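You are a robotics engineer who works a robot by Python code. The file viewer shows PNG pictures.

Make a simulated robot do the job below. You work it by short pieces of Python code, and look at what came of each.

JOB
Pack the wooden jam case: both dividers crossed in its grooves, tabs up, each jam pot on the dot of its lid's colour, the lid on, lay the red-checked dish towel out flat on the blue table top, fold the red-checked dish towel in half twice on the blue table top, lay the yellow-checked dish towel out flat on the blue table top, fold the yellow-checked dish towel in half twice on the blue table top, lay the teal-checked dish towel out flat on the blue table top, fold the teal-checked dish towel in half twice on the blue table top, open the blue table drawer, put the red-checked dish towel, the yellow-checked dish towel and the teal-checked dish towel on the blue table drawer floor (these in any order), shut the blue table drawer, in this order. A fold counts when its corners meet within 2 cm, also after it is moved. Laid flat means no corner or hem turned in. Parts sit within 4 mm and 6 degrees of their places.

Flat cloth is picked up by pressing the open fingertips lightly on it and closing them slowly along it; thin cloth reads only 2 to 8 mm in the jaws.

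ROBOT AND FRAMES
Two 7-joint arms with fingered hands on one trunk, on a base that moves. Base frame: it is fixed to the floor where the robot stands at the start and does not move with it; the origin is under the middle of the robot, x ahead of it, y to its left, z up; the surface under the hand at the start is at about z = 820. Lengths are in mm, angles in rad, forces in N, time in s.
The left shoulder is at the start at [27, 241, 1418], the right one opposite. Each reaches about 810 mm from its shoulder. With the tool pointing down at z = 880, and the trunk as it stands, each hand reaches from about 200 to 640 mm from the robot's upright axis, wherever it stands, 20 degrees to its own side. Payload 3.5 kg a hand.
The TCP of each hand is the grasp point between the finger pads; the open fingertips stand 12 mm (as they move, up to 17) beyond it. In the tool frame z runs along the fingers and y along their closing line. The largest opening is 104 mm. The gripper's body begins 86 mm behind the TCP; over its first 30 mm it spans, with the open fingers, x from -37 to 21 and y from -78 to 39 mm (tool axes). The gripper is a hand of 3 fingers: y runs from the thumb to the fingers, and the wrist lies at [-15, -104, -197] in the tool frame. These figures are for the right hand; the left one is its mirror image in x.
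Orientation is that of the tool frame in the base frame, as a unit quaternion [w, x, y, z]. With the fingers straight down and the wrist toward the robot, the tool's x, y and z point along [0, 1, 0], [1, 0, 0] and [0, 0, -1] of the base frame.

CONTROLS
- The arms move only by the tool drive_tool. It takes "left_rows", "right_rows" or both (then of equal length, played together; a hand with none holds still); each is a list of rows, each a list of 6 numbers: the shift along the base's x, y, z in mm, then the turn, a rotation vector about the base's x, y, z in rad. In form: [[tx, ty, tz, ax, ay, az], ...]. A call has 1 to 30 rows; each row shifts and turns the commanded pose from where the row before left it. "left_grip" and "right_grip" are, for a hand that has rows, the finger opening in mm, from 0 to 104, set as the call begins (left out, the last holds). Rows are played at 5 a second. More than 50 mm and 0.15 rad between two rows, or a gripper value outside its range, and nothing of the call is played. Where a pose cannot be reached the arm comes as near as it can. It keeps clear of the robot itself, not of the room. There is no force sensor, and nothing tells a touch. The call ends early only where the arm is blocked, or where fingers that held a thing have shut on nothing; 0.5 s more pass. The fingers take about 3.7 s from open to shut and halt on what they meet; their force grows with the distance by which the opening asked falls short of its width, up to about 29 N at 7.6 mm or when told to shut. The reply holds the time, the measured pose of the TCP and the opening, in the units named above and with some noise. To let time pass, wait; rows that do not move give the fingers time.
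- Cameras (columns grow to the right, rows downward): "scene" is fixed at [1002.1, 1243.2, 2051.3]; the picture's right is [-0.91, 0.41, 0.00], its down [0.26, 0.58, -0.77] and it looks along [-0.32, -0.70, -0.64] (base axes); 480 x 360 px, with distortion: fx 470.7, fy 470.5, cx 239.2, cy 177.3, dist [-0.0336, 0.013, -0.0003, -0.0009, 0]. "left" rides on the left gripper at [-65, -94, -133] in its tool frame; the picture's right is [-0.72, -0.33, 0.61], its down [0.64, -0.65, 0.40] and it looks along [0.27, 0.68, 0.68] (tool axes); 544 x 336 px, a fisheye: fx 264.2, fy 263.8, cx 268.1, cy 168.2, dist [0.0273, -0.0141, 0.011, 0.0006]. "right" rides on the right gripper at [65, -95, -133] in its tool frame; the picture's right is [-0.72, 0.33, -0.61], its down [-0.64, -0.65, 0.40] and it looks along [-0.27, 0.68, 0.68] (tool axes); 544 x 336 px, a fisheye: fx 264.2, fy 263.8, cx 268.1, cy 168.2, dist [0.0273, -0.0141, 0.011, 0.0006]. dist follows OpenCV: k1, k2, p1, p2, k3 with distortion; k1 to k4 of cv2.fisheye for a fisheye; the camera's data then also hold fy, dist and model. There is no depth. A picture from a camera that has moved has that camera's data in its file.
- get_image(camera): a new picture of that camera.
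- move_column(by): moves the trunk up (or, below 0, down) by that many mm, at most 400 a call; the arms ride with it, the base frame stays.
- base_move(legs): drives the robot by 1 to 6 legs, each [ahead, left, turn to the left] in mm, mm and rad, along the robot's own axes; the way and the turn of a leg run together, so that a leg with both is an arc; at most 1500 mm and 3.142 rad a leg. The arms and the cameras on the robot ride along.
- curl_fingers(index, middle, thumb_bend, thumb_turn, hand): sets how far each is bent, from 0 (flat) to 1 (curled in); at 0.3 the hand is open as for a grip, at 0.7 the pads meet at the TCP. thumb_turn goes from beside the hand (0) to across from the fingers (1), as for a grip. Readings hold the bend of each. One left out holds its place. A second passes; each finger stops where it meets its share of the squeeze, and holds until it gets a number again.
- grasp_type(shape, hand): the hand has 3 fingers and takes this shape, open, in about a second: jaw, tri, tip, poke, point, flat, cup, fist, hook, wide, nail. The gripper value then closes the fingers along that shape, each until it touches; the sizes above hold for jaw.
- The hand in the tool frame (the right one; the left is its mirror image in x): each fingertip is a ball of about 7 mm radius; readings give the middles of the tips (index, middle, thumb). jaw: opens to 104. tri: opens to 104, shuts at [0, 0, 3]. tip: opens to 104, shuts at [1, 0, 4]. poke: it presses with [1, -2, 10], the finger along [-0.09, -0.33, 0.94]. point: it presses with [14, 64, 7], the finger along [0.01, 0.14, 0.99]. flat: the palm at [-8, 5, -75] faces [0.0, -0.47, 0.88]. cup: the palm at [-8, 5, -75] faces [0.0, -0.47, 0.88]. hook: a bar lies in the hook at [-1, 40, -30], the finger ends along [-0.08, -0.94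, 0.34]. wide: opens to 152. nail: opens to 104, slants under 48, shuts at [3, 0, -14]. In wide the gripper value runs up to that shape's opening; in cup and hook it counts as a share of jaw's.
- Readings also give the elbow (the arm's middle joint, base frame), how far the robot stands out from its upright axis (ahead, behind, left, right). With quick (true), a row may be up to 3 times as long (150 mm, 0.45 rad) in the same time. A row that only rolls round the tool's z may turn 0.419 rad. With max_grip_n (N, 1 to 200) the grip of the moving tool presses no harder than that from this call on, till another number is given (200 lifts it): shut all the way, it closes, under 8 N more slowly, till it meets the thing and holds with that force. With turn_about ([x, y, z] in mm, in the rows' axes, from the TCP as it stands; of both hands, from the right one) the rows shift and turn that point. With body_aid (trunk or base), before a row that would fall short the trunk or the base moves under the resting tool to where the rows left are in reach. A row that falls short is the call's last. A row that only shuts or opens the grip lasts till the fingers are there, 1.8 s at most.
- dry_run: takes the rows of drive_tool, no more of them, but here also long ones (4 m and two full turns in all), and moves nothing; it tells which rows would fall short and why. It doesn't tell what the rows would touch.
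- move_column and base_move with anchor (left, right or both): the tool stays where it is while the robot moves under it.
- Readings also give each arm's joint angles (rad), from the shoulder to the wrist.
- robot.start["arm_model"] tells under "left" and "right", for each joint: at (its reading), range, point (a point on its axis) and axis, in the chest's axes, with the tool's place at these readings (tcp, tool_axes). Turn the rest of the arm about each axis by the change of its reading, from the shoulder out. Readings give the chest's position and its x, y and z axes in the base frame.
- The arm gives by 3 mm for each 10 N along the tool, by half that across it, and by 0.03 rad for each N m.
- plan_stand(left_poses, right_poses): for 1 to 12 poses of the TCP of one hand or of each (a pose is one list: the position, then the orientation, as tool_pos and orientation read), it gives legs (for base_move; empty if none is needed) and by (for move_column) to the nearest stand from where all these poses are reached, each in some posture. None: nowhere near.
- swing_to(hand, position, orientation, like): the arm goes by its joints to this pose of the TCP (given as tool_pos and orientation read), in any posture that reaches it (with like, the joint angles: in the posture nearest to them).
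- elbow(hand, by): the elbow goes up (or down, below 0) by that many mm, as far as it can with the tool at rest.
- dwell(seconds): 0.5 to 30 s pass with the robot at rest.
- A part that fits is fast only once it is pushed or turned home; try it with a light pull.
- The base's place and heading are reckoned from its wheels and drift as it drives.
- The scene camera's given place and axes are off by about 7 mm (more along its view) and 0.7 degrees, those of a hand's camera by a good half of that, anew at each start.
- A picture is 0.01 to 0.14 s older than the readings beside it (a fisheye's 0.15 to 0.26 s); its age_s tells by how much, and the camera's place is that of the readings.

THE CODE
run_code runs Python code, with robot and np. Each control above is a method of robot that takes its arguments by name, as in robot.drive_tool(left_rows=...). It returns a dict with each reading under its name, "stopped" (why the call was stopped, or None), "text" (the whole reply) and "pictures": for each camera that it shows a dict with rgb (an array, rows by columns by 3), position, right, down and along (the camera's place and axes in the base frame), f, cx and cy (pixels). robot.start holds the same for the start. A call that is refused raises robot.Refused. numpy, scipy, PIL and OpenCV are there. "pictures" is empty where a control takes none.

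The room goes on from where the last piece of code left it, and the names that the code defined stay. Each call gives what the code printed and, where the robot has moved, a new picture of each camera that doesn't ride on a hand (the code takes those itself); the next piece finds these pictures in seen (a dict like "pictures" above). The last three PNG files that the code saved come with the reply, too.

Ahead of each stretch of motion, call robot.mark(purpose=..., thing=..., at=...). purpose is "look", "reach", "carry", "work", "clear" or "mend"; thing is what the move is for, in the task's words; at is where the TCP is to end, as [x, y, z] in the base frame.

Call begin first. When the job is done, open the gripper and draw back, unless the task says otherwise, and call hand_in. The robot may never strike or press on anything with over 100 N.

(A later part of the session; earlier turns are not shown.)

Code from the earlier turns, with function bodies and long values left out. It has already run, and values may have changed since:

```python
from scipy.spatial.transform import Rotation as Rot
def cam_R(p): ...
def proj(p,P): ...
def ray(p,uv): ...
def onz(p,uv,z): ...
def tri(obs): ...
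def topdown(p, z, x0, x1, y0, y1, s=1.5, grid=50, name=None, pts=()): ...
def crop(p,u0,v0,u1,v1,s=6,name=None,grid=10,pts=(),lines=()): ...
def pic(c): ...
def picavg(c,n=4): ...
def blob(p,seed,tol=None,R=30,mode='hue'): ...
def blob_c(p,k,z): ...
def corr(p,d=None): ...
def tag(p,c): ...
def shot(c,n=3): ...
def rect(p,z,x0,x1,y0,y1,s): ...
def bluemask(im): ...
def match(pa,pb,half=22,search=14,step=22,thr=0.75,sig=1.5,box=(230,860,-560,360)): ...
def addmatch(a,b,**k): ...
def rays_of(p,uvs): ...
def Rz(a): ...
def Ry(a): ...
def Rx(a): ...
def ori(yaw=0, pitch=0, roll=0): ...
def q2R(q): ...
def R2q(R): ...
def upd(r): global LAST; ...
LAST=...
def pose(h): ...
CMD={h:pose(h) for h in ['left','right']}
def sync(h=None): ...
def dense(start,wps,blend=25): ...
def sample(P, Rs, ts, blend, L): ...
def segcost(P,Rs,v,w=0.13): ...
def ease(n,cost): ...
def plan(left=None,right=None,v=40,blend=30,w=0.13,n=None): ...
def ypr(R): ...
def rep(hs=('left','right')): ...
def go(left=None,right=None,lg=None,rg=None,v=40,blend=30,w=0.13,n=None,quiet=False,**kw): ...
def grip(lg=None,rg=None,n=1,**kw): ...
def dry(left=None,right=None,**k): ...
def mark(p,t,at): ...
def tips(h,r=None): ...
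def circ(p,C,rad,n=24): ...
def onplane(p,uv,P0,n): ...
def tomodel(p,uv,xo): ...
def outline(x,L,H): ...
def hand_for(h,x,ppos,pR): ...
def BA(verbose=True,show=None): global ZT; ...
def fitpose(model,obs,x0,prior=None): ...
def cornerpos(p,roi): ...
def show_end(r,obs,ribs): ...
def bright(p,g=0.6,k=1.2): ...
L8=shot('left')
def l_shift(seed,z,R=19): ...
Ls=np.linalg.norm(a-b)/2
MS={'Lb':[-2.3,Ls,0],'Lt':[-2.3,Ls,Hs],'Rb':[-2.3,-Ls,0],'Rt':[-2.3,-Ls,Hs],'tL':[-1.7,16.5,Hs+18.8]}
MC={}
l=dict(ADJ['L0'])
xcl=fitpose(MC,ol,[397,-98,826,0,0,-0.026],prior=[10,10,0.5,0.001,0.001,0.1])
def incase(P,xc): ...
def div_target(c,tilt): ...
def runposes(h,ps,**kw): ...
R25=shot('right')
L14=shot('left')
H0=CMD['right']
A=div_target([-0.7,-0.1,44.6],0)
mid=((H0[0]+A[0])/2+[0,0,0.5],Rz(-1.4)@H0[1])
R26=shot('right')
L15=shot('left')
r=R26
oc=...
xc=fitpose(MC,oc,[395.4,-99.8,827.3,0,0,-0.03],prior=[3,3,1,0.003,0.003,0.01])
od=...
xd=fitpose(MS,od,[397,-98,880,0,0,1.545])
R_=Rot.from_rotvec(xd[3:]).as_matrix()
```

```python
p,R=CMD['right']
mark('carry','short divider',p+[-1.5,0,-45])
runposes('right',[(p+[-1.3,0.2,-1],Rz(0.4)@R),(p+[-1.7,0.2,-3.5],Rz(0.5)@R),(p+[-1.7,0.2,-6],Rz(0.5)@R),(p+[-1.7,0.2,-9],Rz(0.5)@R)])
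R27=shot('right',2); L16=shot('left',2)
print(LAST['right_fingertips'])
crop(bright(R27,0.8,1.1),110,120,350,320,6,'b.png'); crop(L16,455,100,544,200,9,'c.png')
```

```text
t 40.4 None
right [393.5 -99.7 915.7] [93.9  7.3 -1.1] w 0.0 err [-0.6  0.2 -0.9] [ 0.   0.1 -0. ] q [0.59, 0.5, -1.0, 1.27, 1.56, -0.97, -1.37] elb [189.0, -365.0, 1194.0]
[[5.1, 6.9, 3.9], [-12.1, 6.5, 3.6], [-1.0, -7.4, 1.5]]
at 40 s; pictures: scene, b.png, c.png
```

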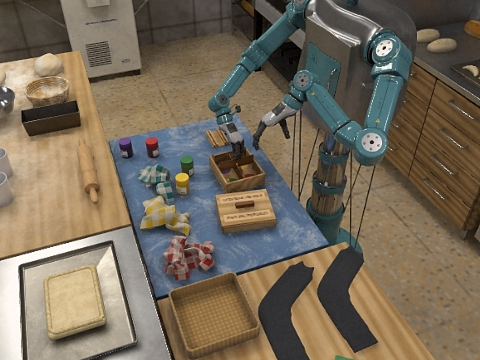

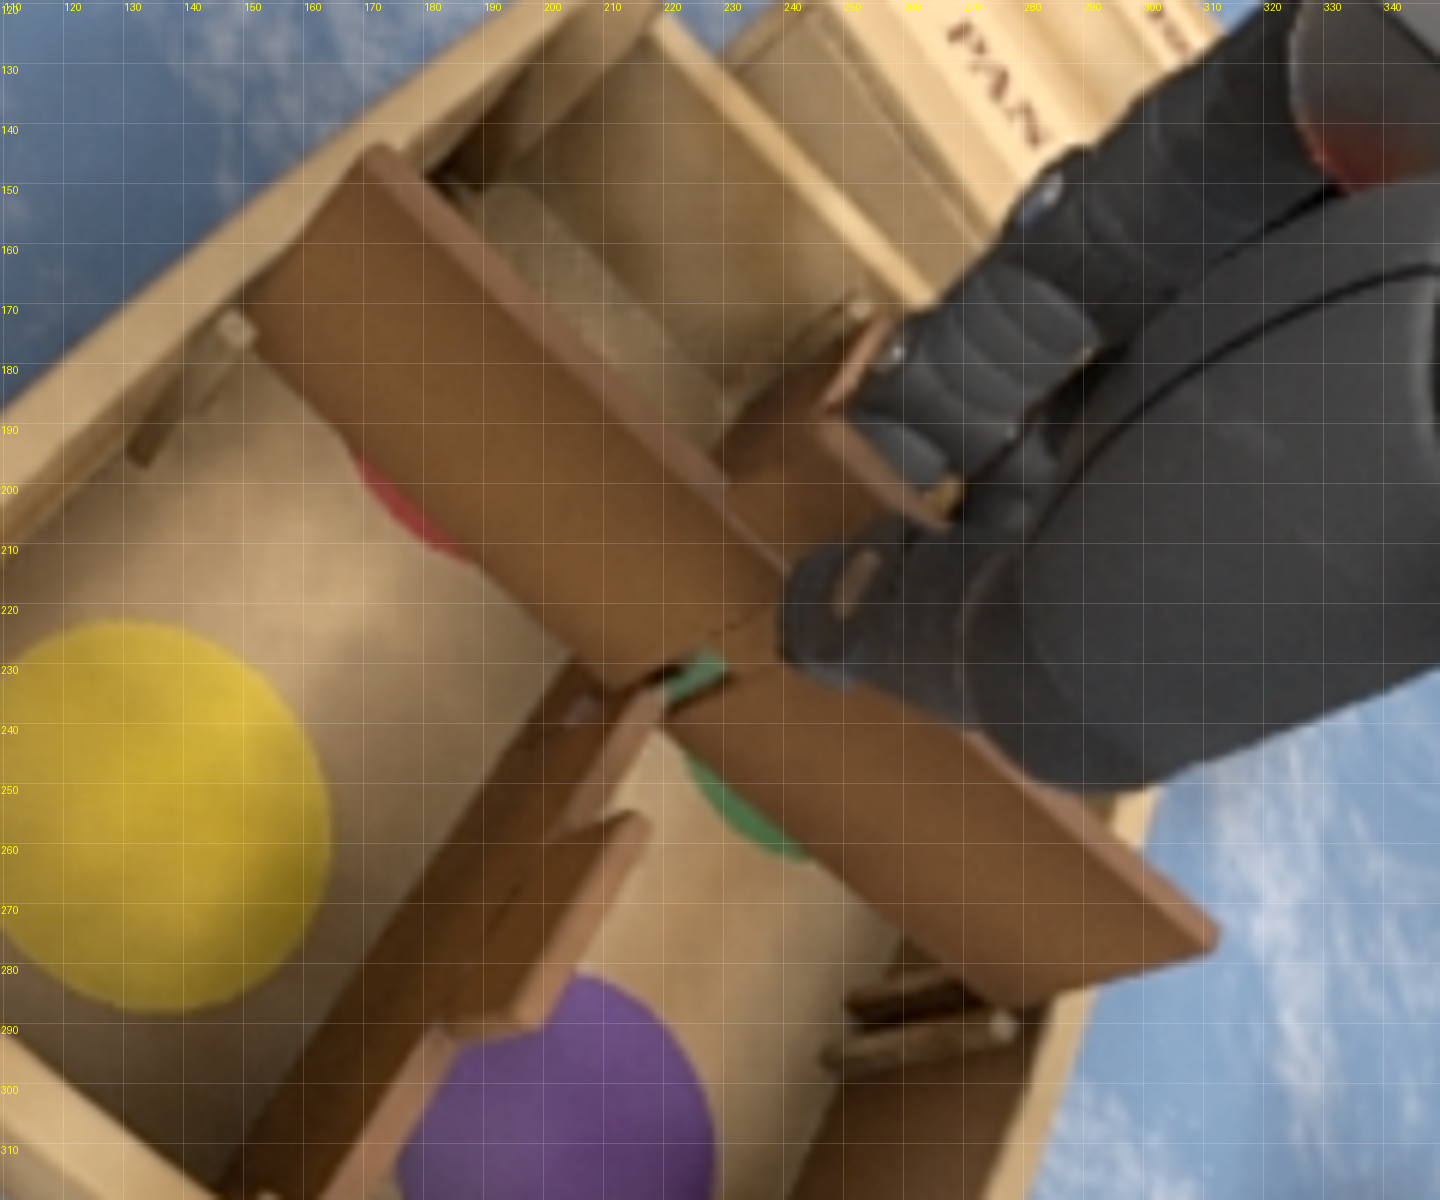

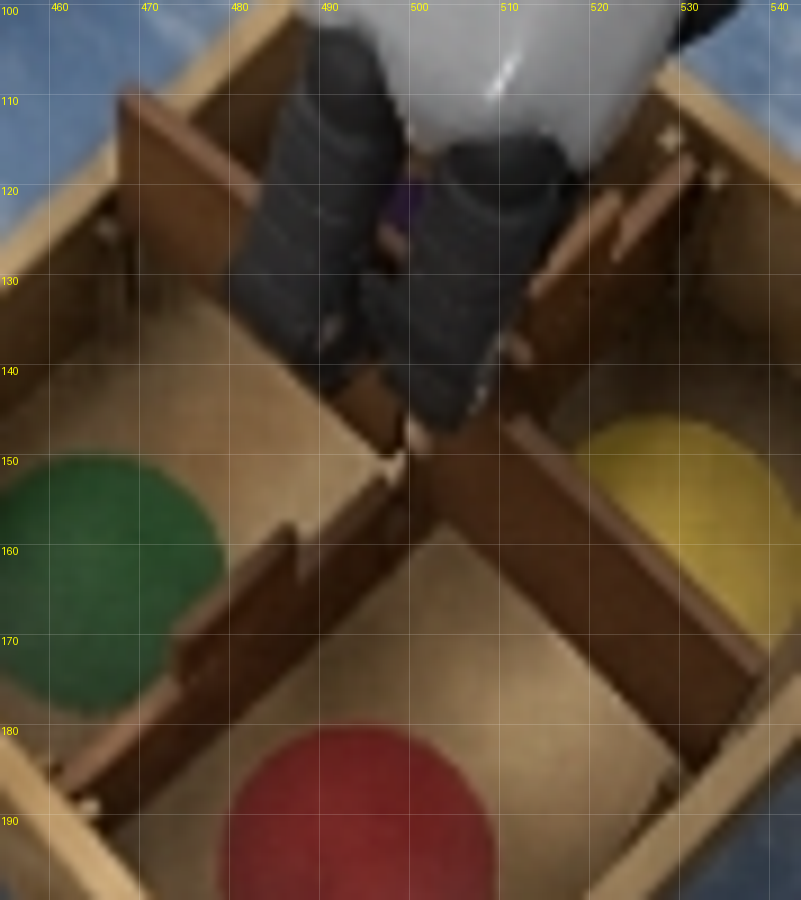

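```python
p,R=CMD['right']
go(right=[(p+[0,0,-21],R)],v=5)
e=pose('right')[0]-CMD['right'][0]
if e[2]<1.5: go(right=[(p+[0,0,-35.5],R)],v=6)
R28=shot('right',2); L17=shot('left',2)
print(LAST['right_fingertips'])
crop(bright(R28,0.8,1.1),110,120,350,320,6,'b.png'); crop(L17,455,100,544,200,9,'c.png')
```

```text
t 41.9 rows 6 stopped None
right [394.6 -99.  899.8] [93.8  7.5 -1.3] w 0.0 err [0.5 0.9 4.2] [ 0.3 -0.2 -0.2] q [0.58, 0.47, -1.0, 1.19, 1.57, -0.96, -1.44] elb [189.0, -354.0, 1189.0]
[[5.1, 6.9, 3.9], [-12.1, 6.5, 3.6], [0.7, -7.2, 2.3]]
at 42 s; pictures: scene, b.png, c.png
```

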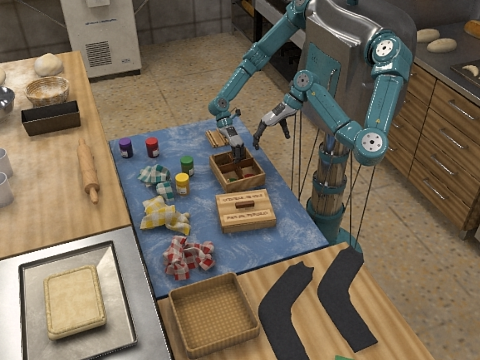

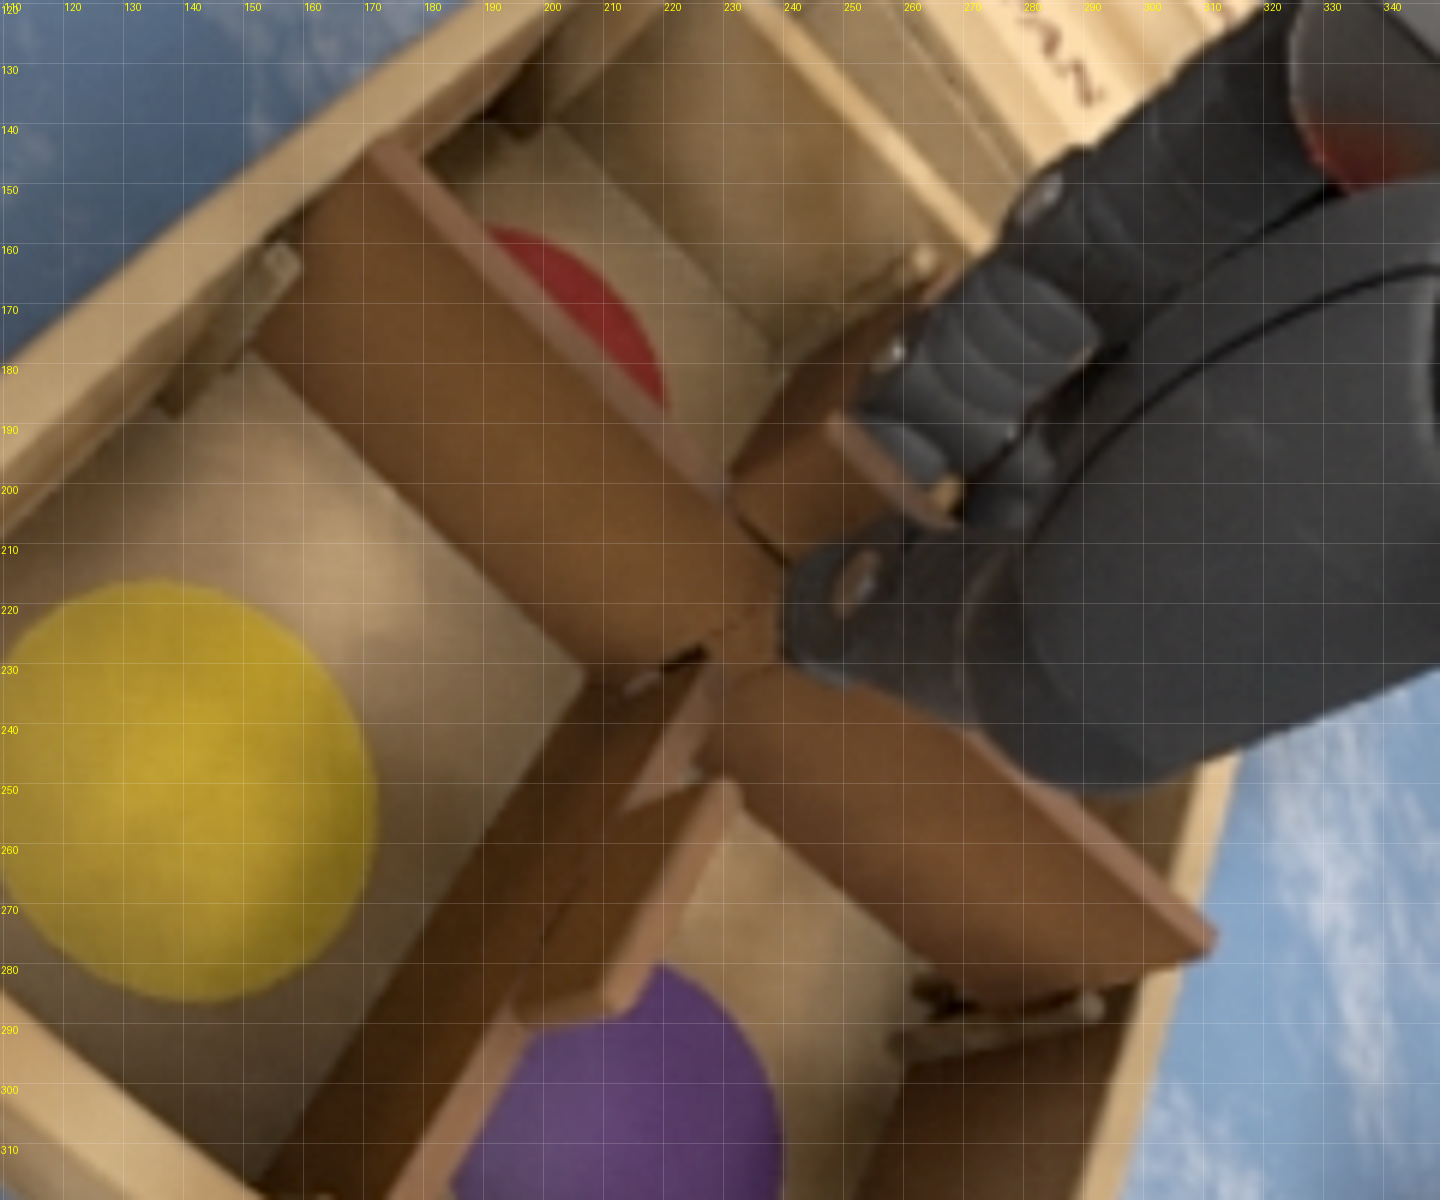

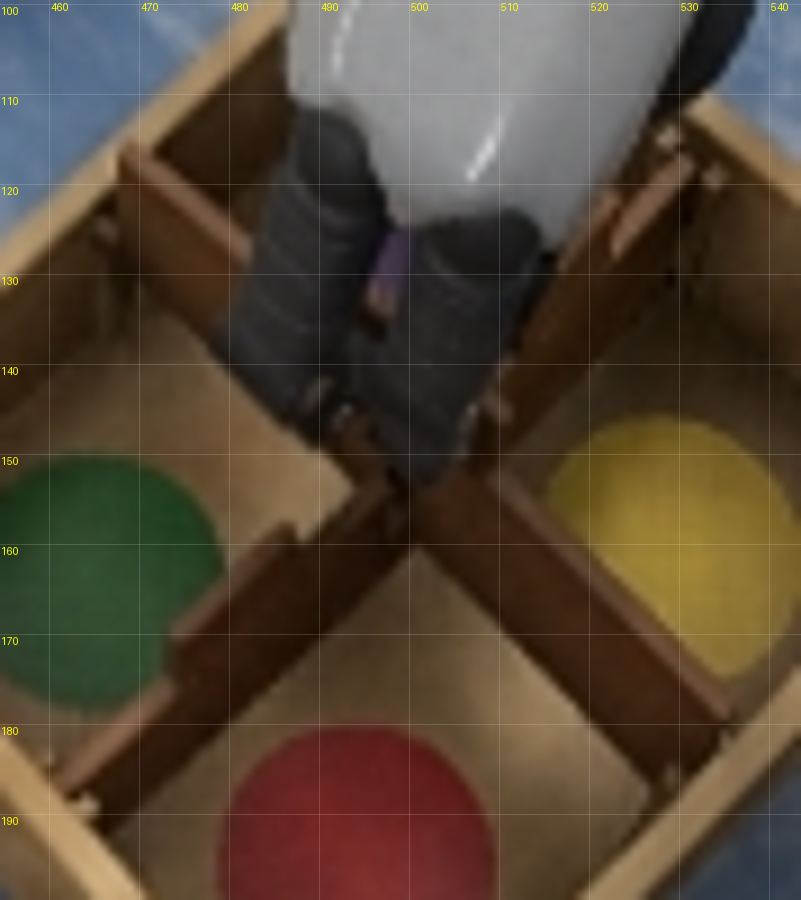

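```python
r=R28
oc=[(r,'ribNr',(156.2,162.8)),(r,'ribFr',(291,287.3)),(r,'ribLn',(263.3,162.5))]
xc=fitpose(MC,oc,[395.0,-99.7,827.6,0,0,-0.032],prior=[2,2,1,0.002,0.002,0.005])
od=[(r,'Lt',(170.3,145.7)),(r,'Rt',(311,278.9)),(r,'tL',(246.8,191.5)),(r,'Lb',(149.5,175.5))]
xd=fitpose(MS,od,[395,-99,847,0,0,1.54],prior=[5,5,3,.02,.02,.02])
R_=Rot.from_rotvec(xd[3:]).as_matrix(); print('ends',incase(xd[:3]+R_@[0,Ls,0],xc),incase(xd[:3]+R_@[0,-Ls,0],xc),'slot top',incase(xd[:3]+R_@[0,0,20],xc))
crop(bright(R28,0.7,1.2),195,205,255,265,16,'a.png'); crop(bright(R27,0.7,1.2),195,205,255,265,16,'b.png'); crop(bright(L8,0.7,1.2),480,135,520,170,22,'c.png')
```

```text
res [0.0, 0.2, -0.2, -0.0, 0.2, -0.2]
pos [ 395.1 -100.2  827.9] rot deg [-0.03 -0.01 -1.91] sd [0.2 0.4 0.4 0.1 0.1 0.2]
res [0.4, 0.3, 0.4, -0.2, -0.4, 0.4, -0.4, -0.6]
pos [396.7 -99.2 846.6] rot deg [-2.69  0.37 87.24] sd [0.2 0.4 0.4 0.4 0.4 0.3]
ends [-71.8   2.1  16.7] [74.9  0.1 20.6] slot top [ 1.   1.8 38.6]
at 42 s; pictures: a.png, b.png, c.png
```

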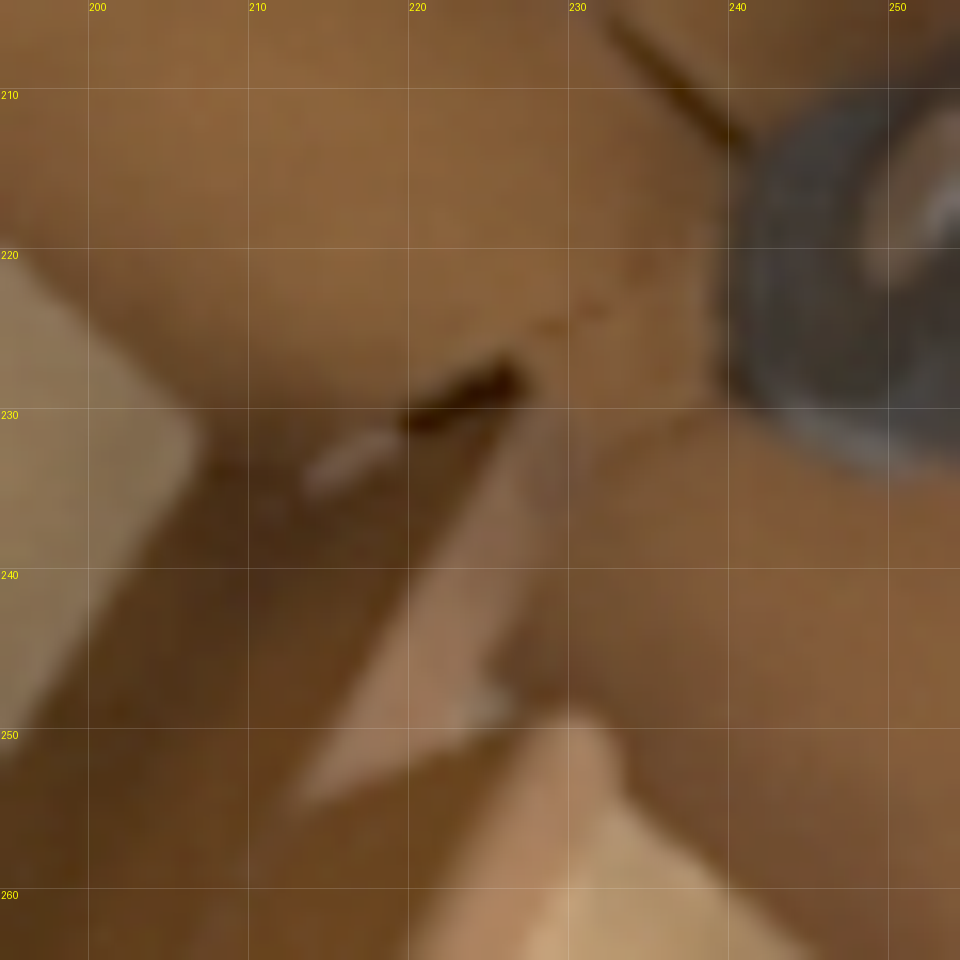

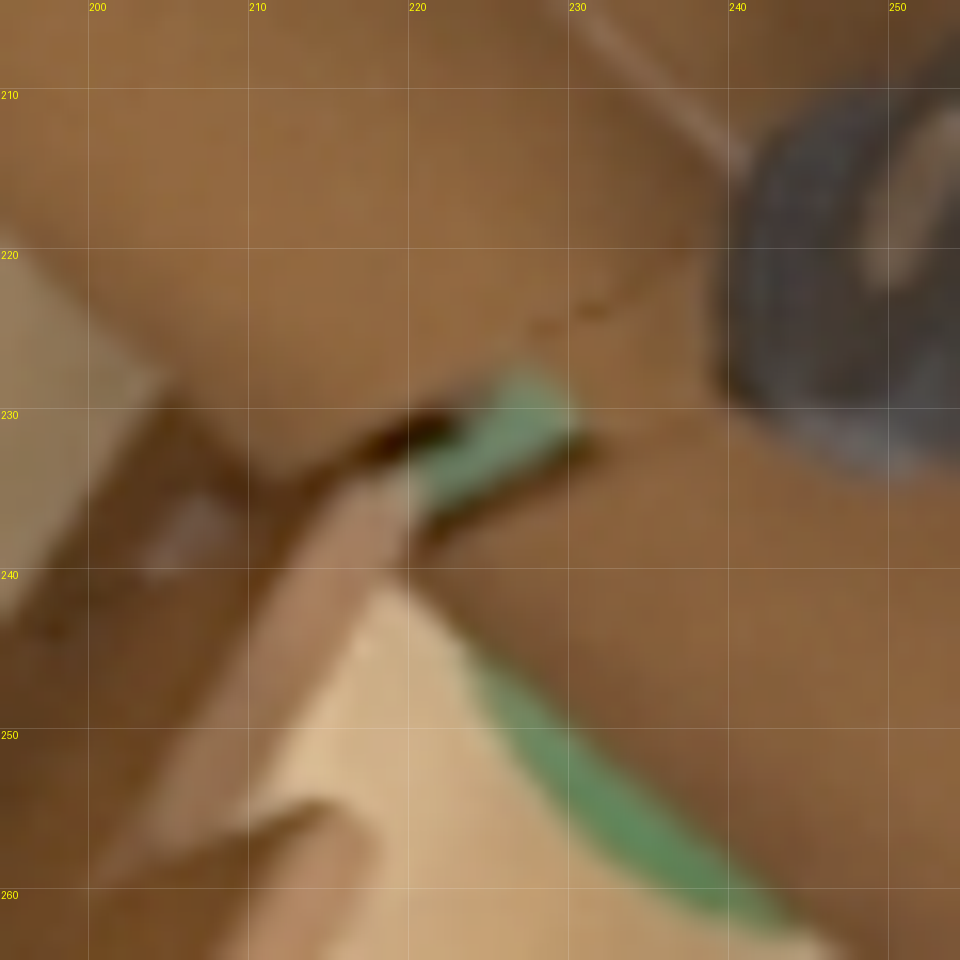

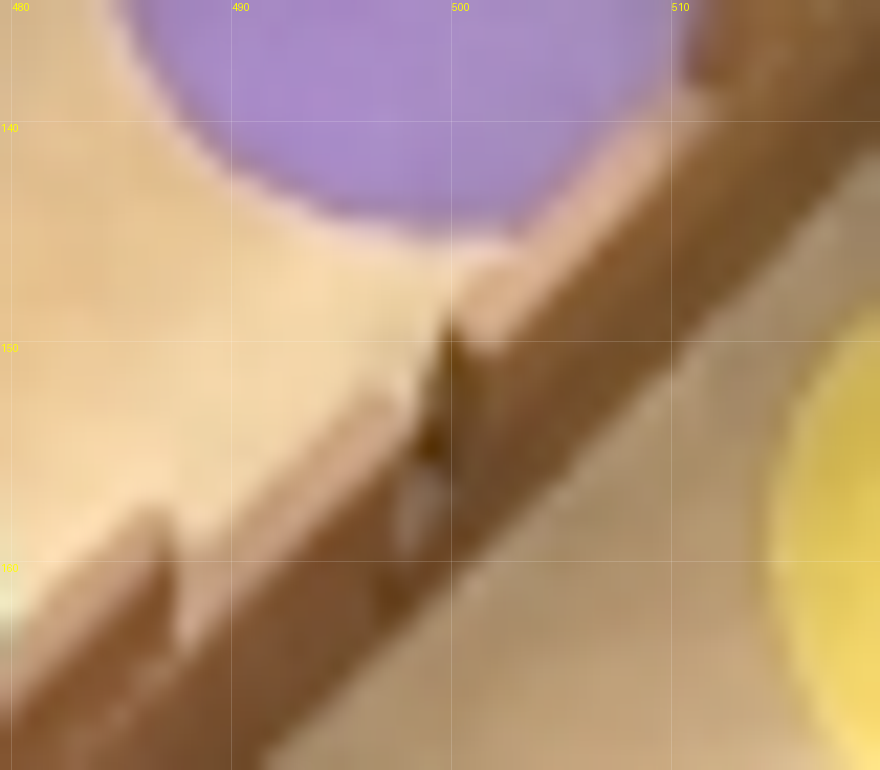

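```python
p,R=CMD['right']
runposes('right',[(p+[0,0,5.5],R),(p+[0,-1.2,6],R),(p+[0,-1.2,5],R),(p+[0,-1.2,2.5],R),(p+[0,-1.2,0],R)])
e=pose('right')[0]-CMD['right'][0]
if e[2]<1.5: go(right=[(p+[0,-1.2,-15],R)],v=6)
R28=shot('right',2); L17=shot('left',2)
print(LAST['right_fingertips'])
crop(bright(R28,0.8,1.1),110,120,350,320,6,'b.png'); crop(L17,455,100,544,200,9,'c.png')
```

```text
t 43.3 None
right [394.3 -99.8 899.8] [93.8  7.5 -1.3] w 0.0 err [0.2 1.3 4.2] [ 0.3 -0.2 -0.2] q [0.58, 0.47, -1.0, 1.19, 1.57, -0.97, -1.44] elb [189.0, -355.0, 1188.0]
[[5.1, 6.9, 3.9], [-12.0, 5.3, 3.6], [0.7, -7.2, 2.3]]
at 43 s; pictures: scene, b.png, c.png
```

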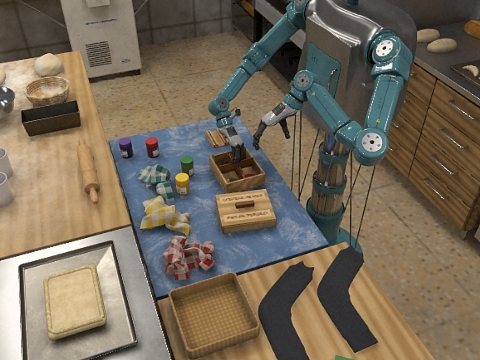

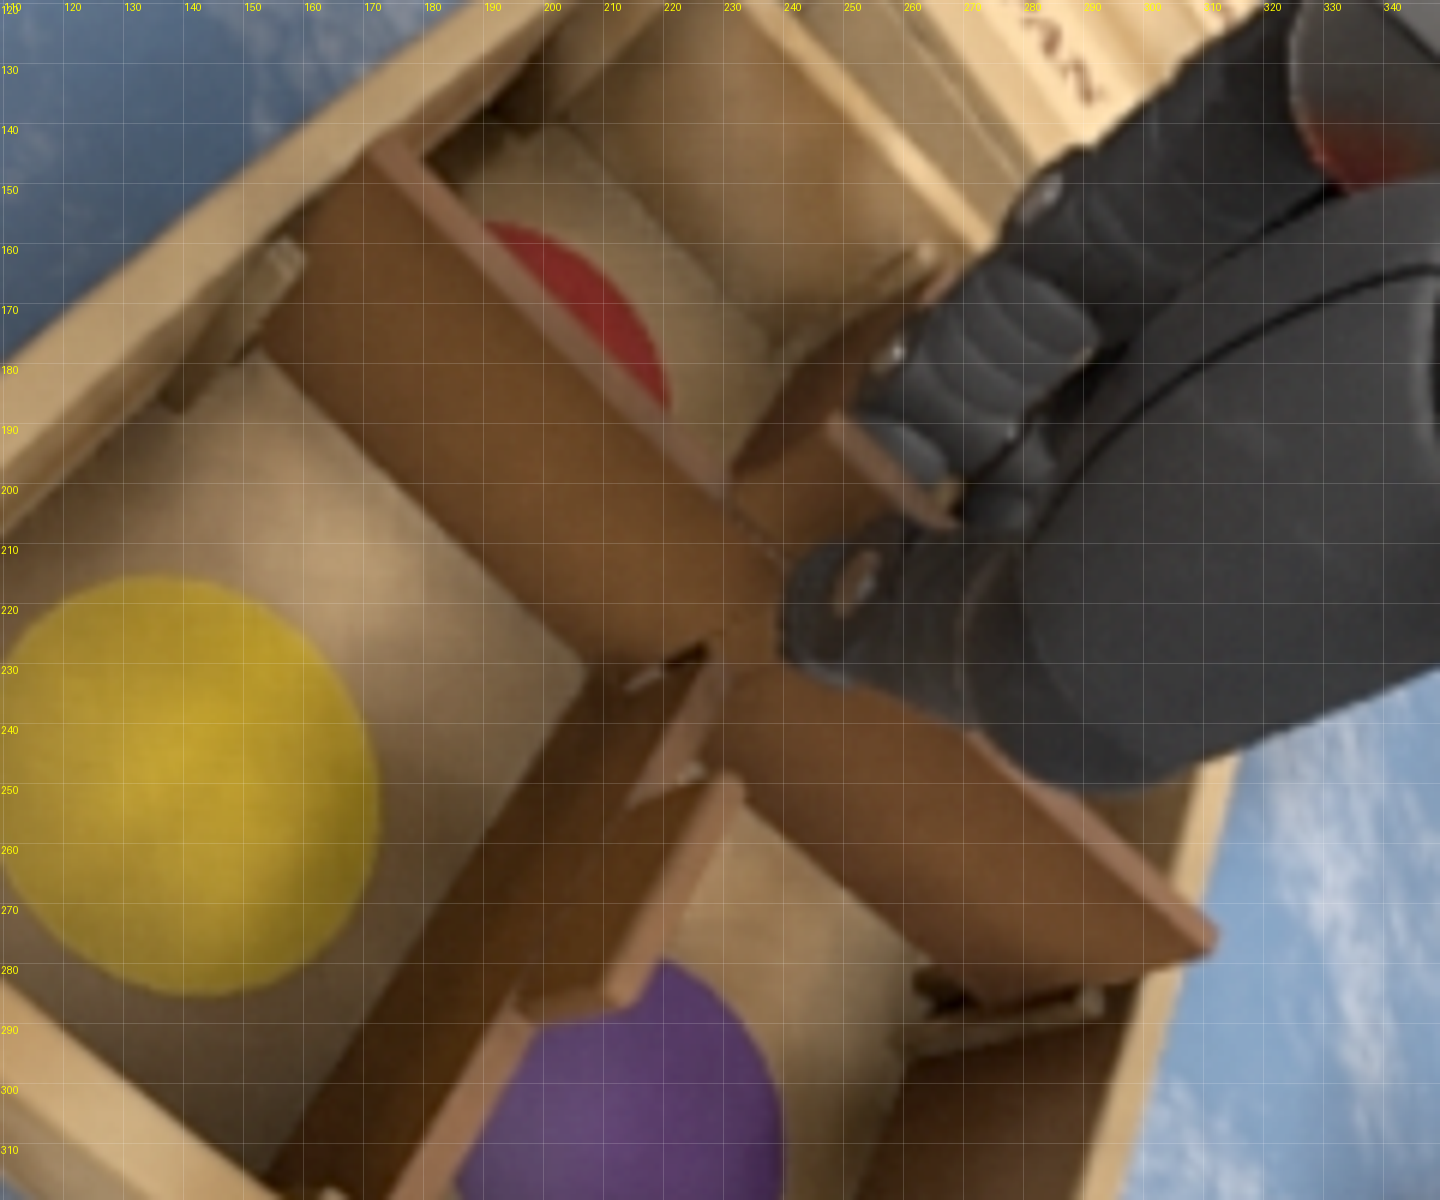

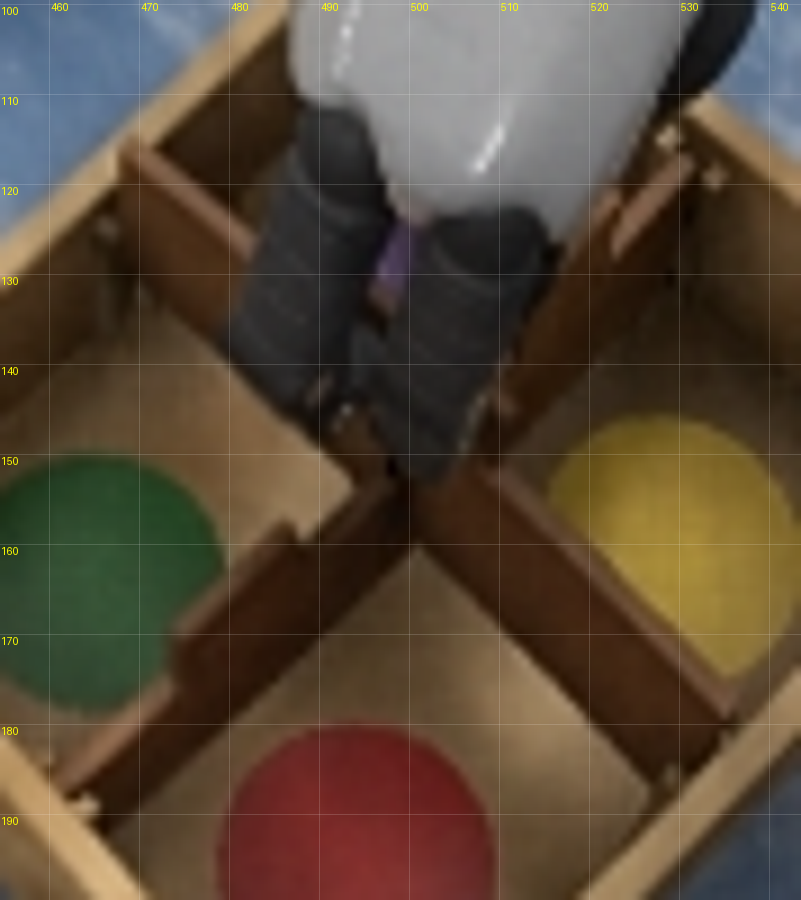

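```python
R29=shot('right',8); L18=shot('left',8)
r=R29
crop(bright(R29,0.7,1.3),200,212,250,257,22,'a.png',grid=5); crop(bright(L18,0.55,1.4),480,135,520,170,24,'c.png',grid=5)
crop(bright(R29,0.8,1.1),120,135,330,336,6,'b.png')
```

```text
at 43 s; pictures: a.png, c.png, b.png
```

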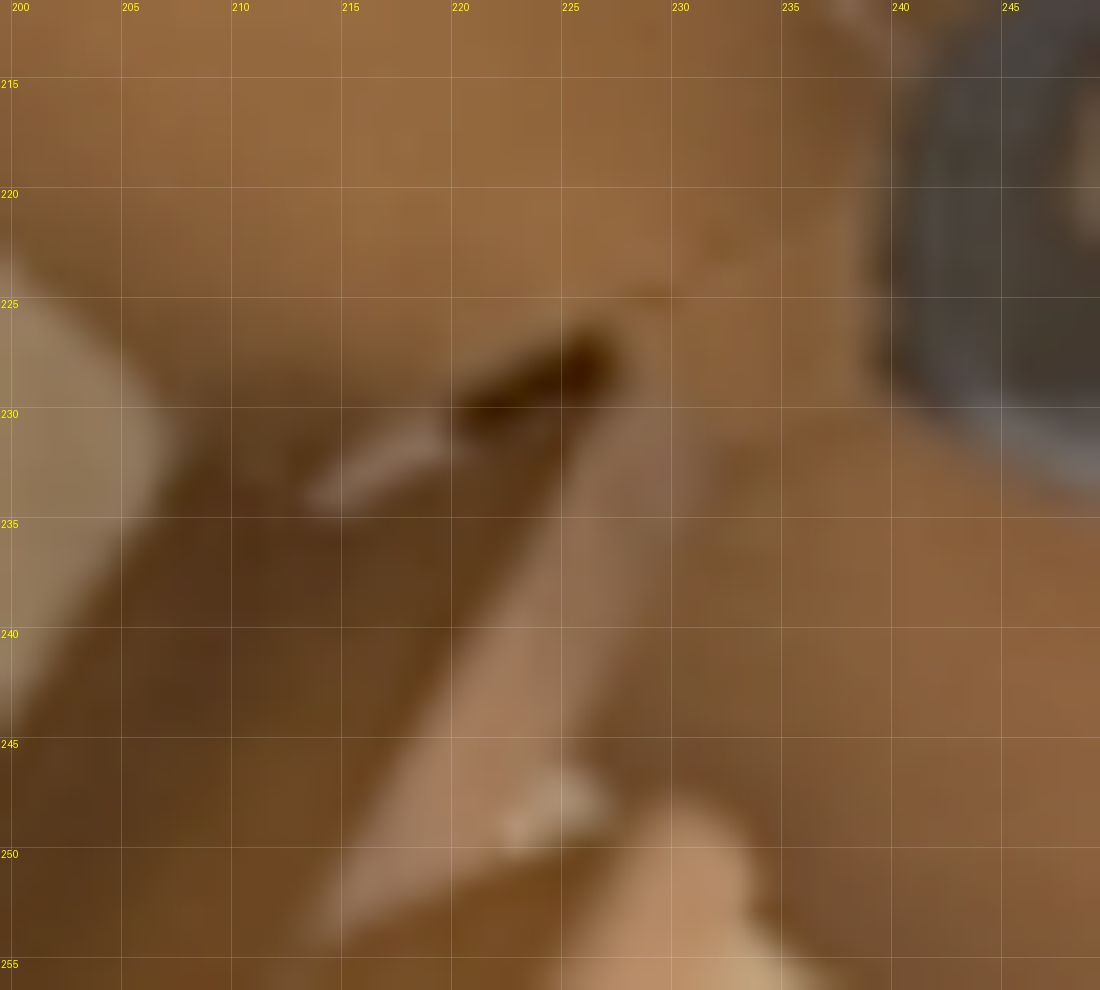

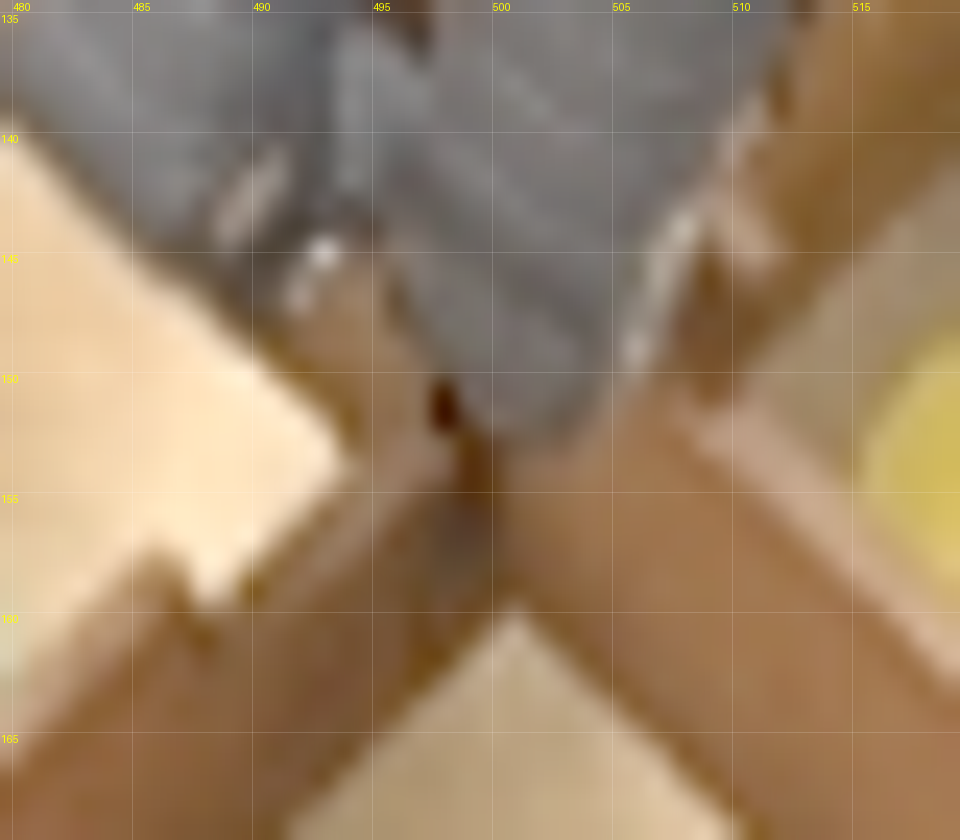

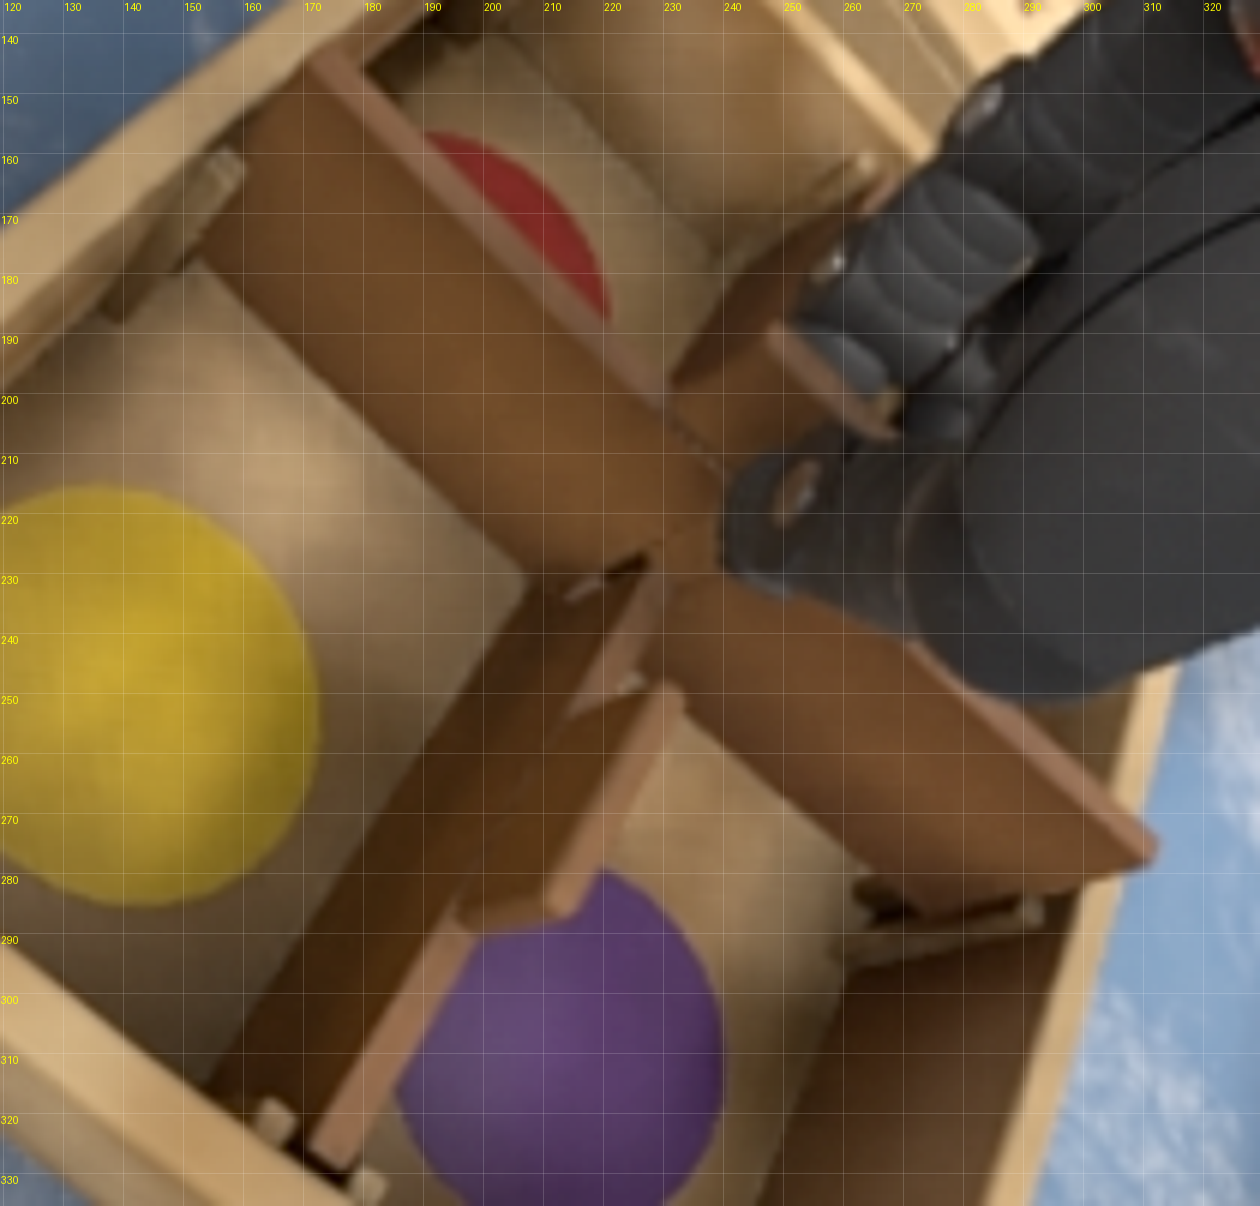

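```python
p,R=CMD['right']
runposes('right',[(p+[0,0.5,5.5],R),(p+[0,3,5.5],R),(p+[0,3,4.5],R),(p+[0,3,2.5],R),(p+[0,3,0],R)])
e=pose('right')[0]-CMD['right'][0]
if e[2]<1.5: go(right=[(p+[0,2.6,-15],R)],v=6)
R28=shot('right',2); L17=shot('left',2)
print(LAST['right_fingertips'])
crop(bright(R28,0.8,1.1),110,120,350,320,6,'b.png'); crop(L17,455,100,544,200,9,'c.png')
```

```text
t 44.6 None
right [394.6 -96.8 899.6] [93.9  7.4 -1.3] w 0.0 err [0.5 1.3 4. ] [ 0.2 -0.2 -0. ] q [0.58, 0.46, -1.0, 1.19, 1.57, -0.96, -1.43] elb [190.0, -353.0, 1188.0]
[[5.1, 6.9, 3.9], [-12.2, 6.2, 4.2], [-1.6, -7.2, 1.7]]
at 45 s; pictures: scene, b.png, c.png
```

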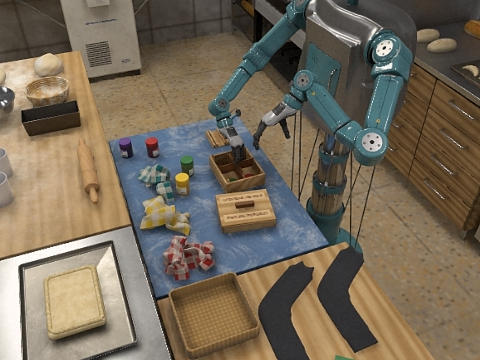

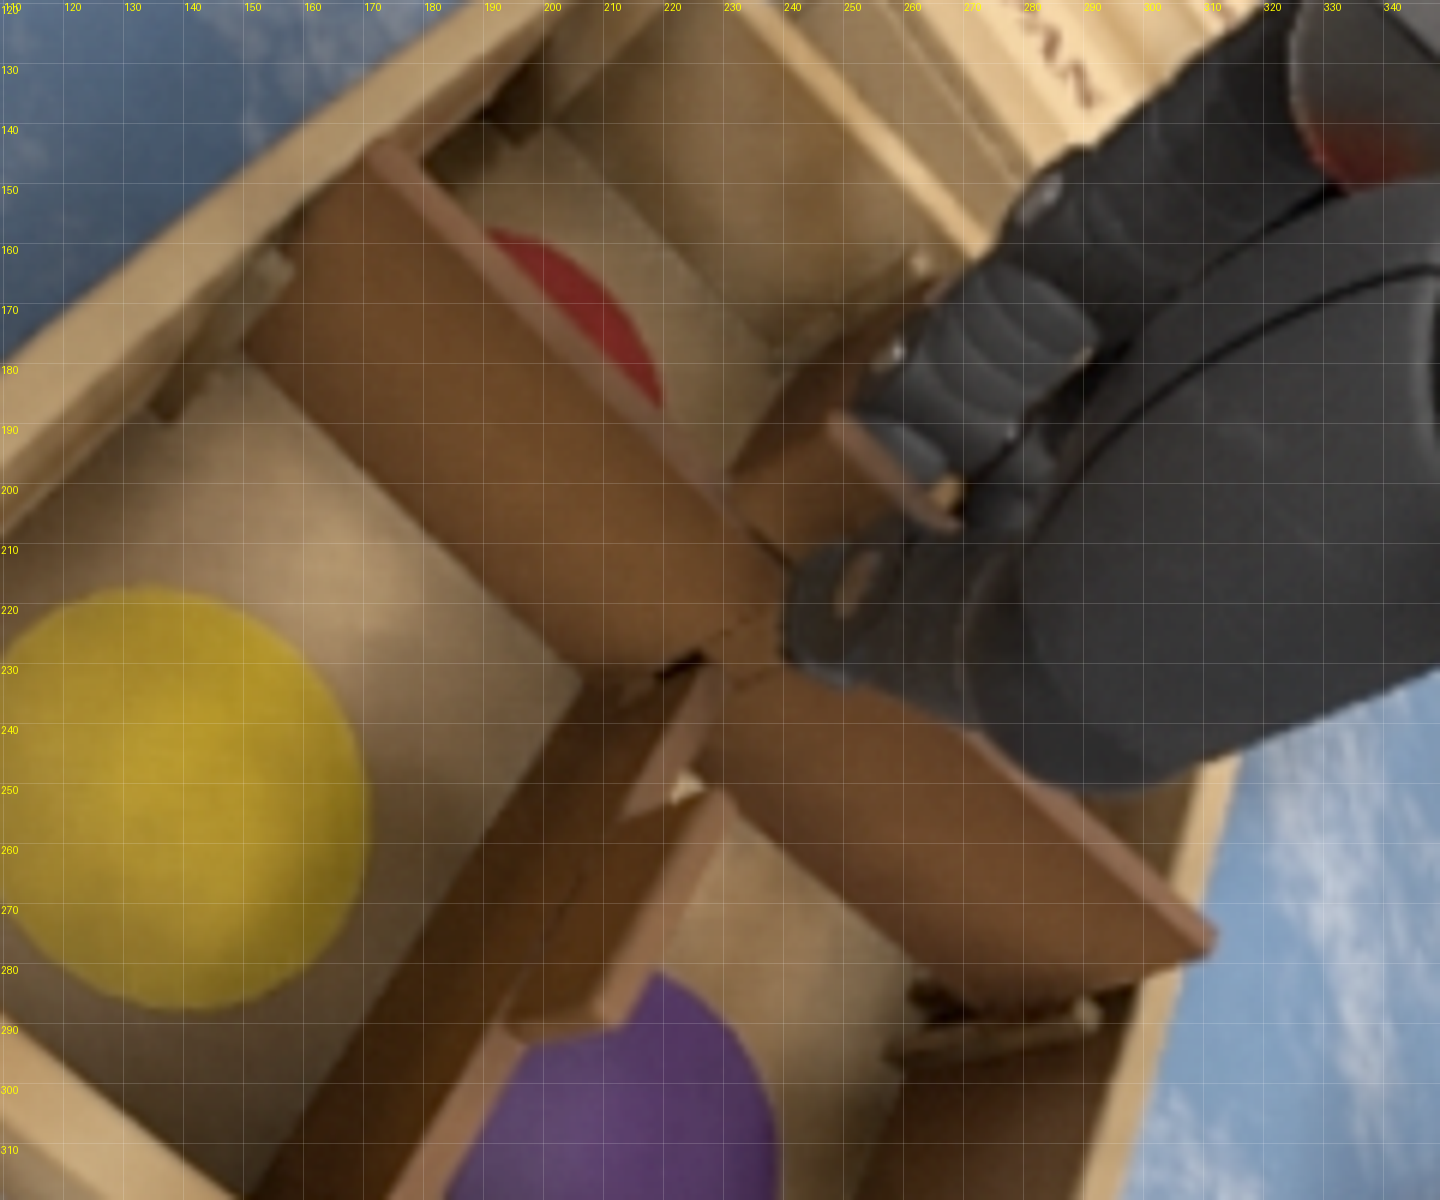

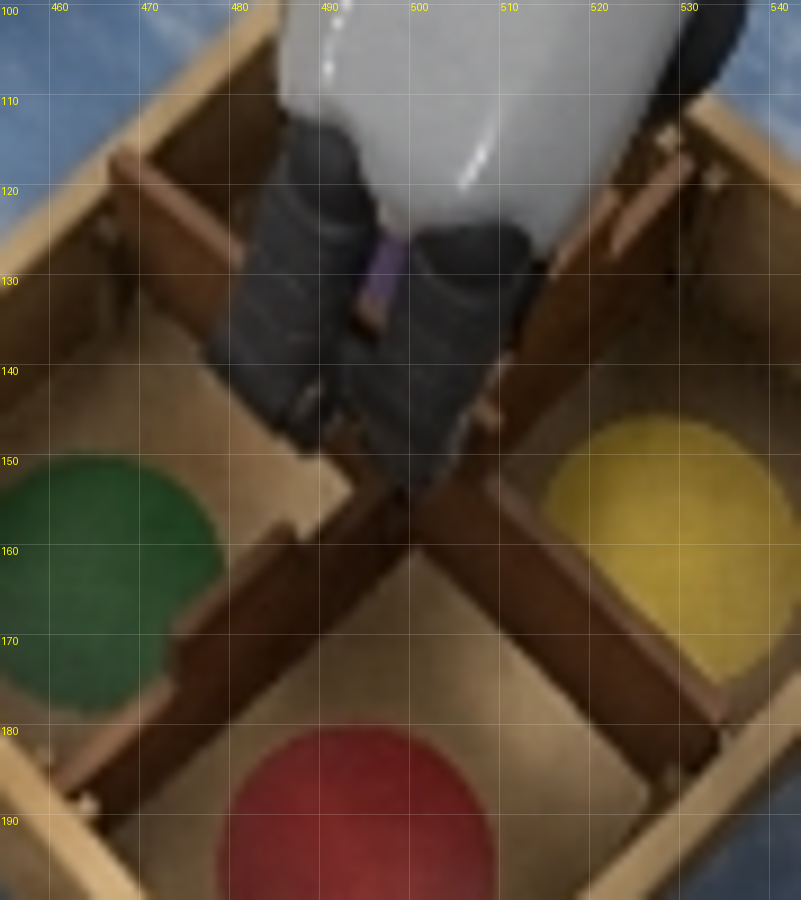

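```python
zt_=xcl[2]+19.3+40.6
for n,uv in [('near top',(535.3,180.8)),('far top',(466.6,117.3))]: print(n,incase(onz(l,uv,zt_),xcl))
print('long top',[incase(onz(l,q,xcl[2]+40.7),xcl) for q in [(461.2,187.2),(530.6,117.6)]])
p,R=CMD['right']
runposes('right',[(p+[0,-0.6,5.5],R),(p+[-2,-1.4,5.5],Ry(1.0)@R),(p+[-2,-1.4,4.5],Ry(1.0)@R),(p+[-2,-1.4,2.5],Ry(1.0)@R),(p+[-2,-1.4,1],Ry(1.0)@R)])
e=pose('right')[0]-CMD['right'][0]
if e[2]<1.2: go(right=[(p+[-1.6,-1.4,-15],None)],v=6)
R28=shot('right',2); L17=shot('left',2)
print(LAST['right_fingertips'])
crop(bright(R28,0.8,1.1),110,120,350,320,6,'b.png'); crop(L17,455,100,544,200,9,'c.png')
```

```text
near top [-75.3   1.6  59.9]
far top [73.9  3.3 59.9]
long top [array([ 0. , 88.6, 40.7]), array([  0.6, -86. ,  40.7])]
t 45.9 None
right [392.5 -98.6 899.9] [93.8  7.5 -0.2] w 0.0 err [0.4 0.9 3.3] [ 0.1 -0.1  0. ] q [0.58, 0.46, -0.99, 1.18, 1.57, -0.98, -1.43] elb [190.0, -353.0, 1188.0]
[[5.1, 6.9, 3.9], [-11.6, 4.4, 3.5], [-1.6, -7.2, 1.7]]
at 46 s; pictures: scene, b.png, c.png
```

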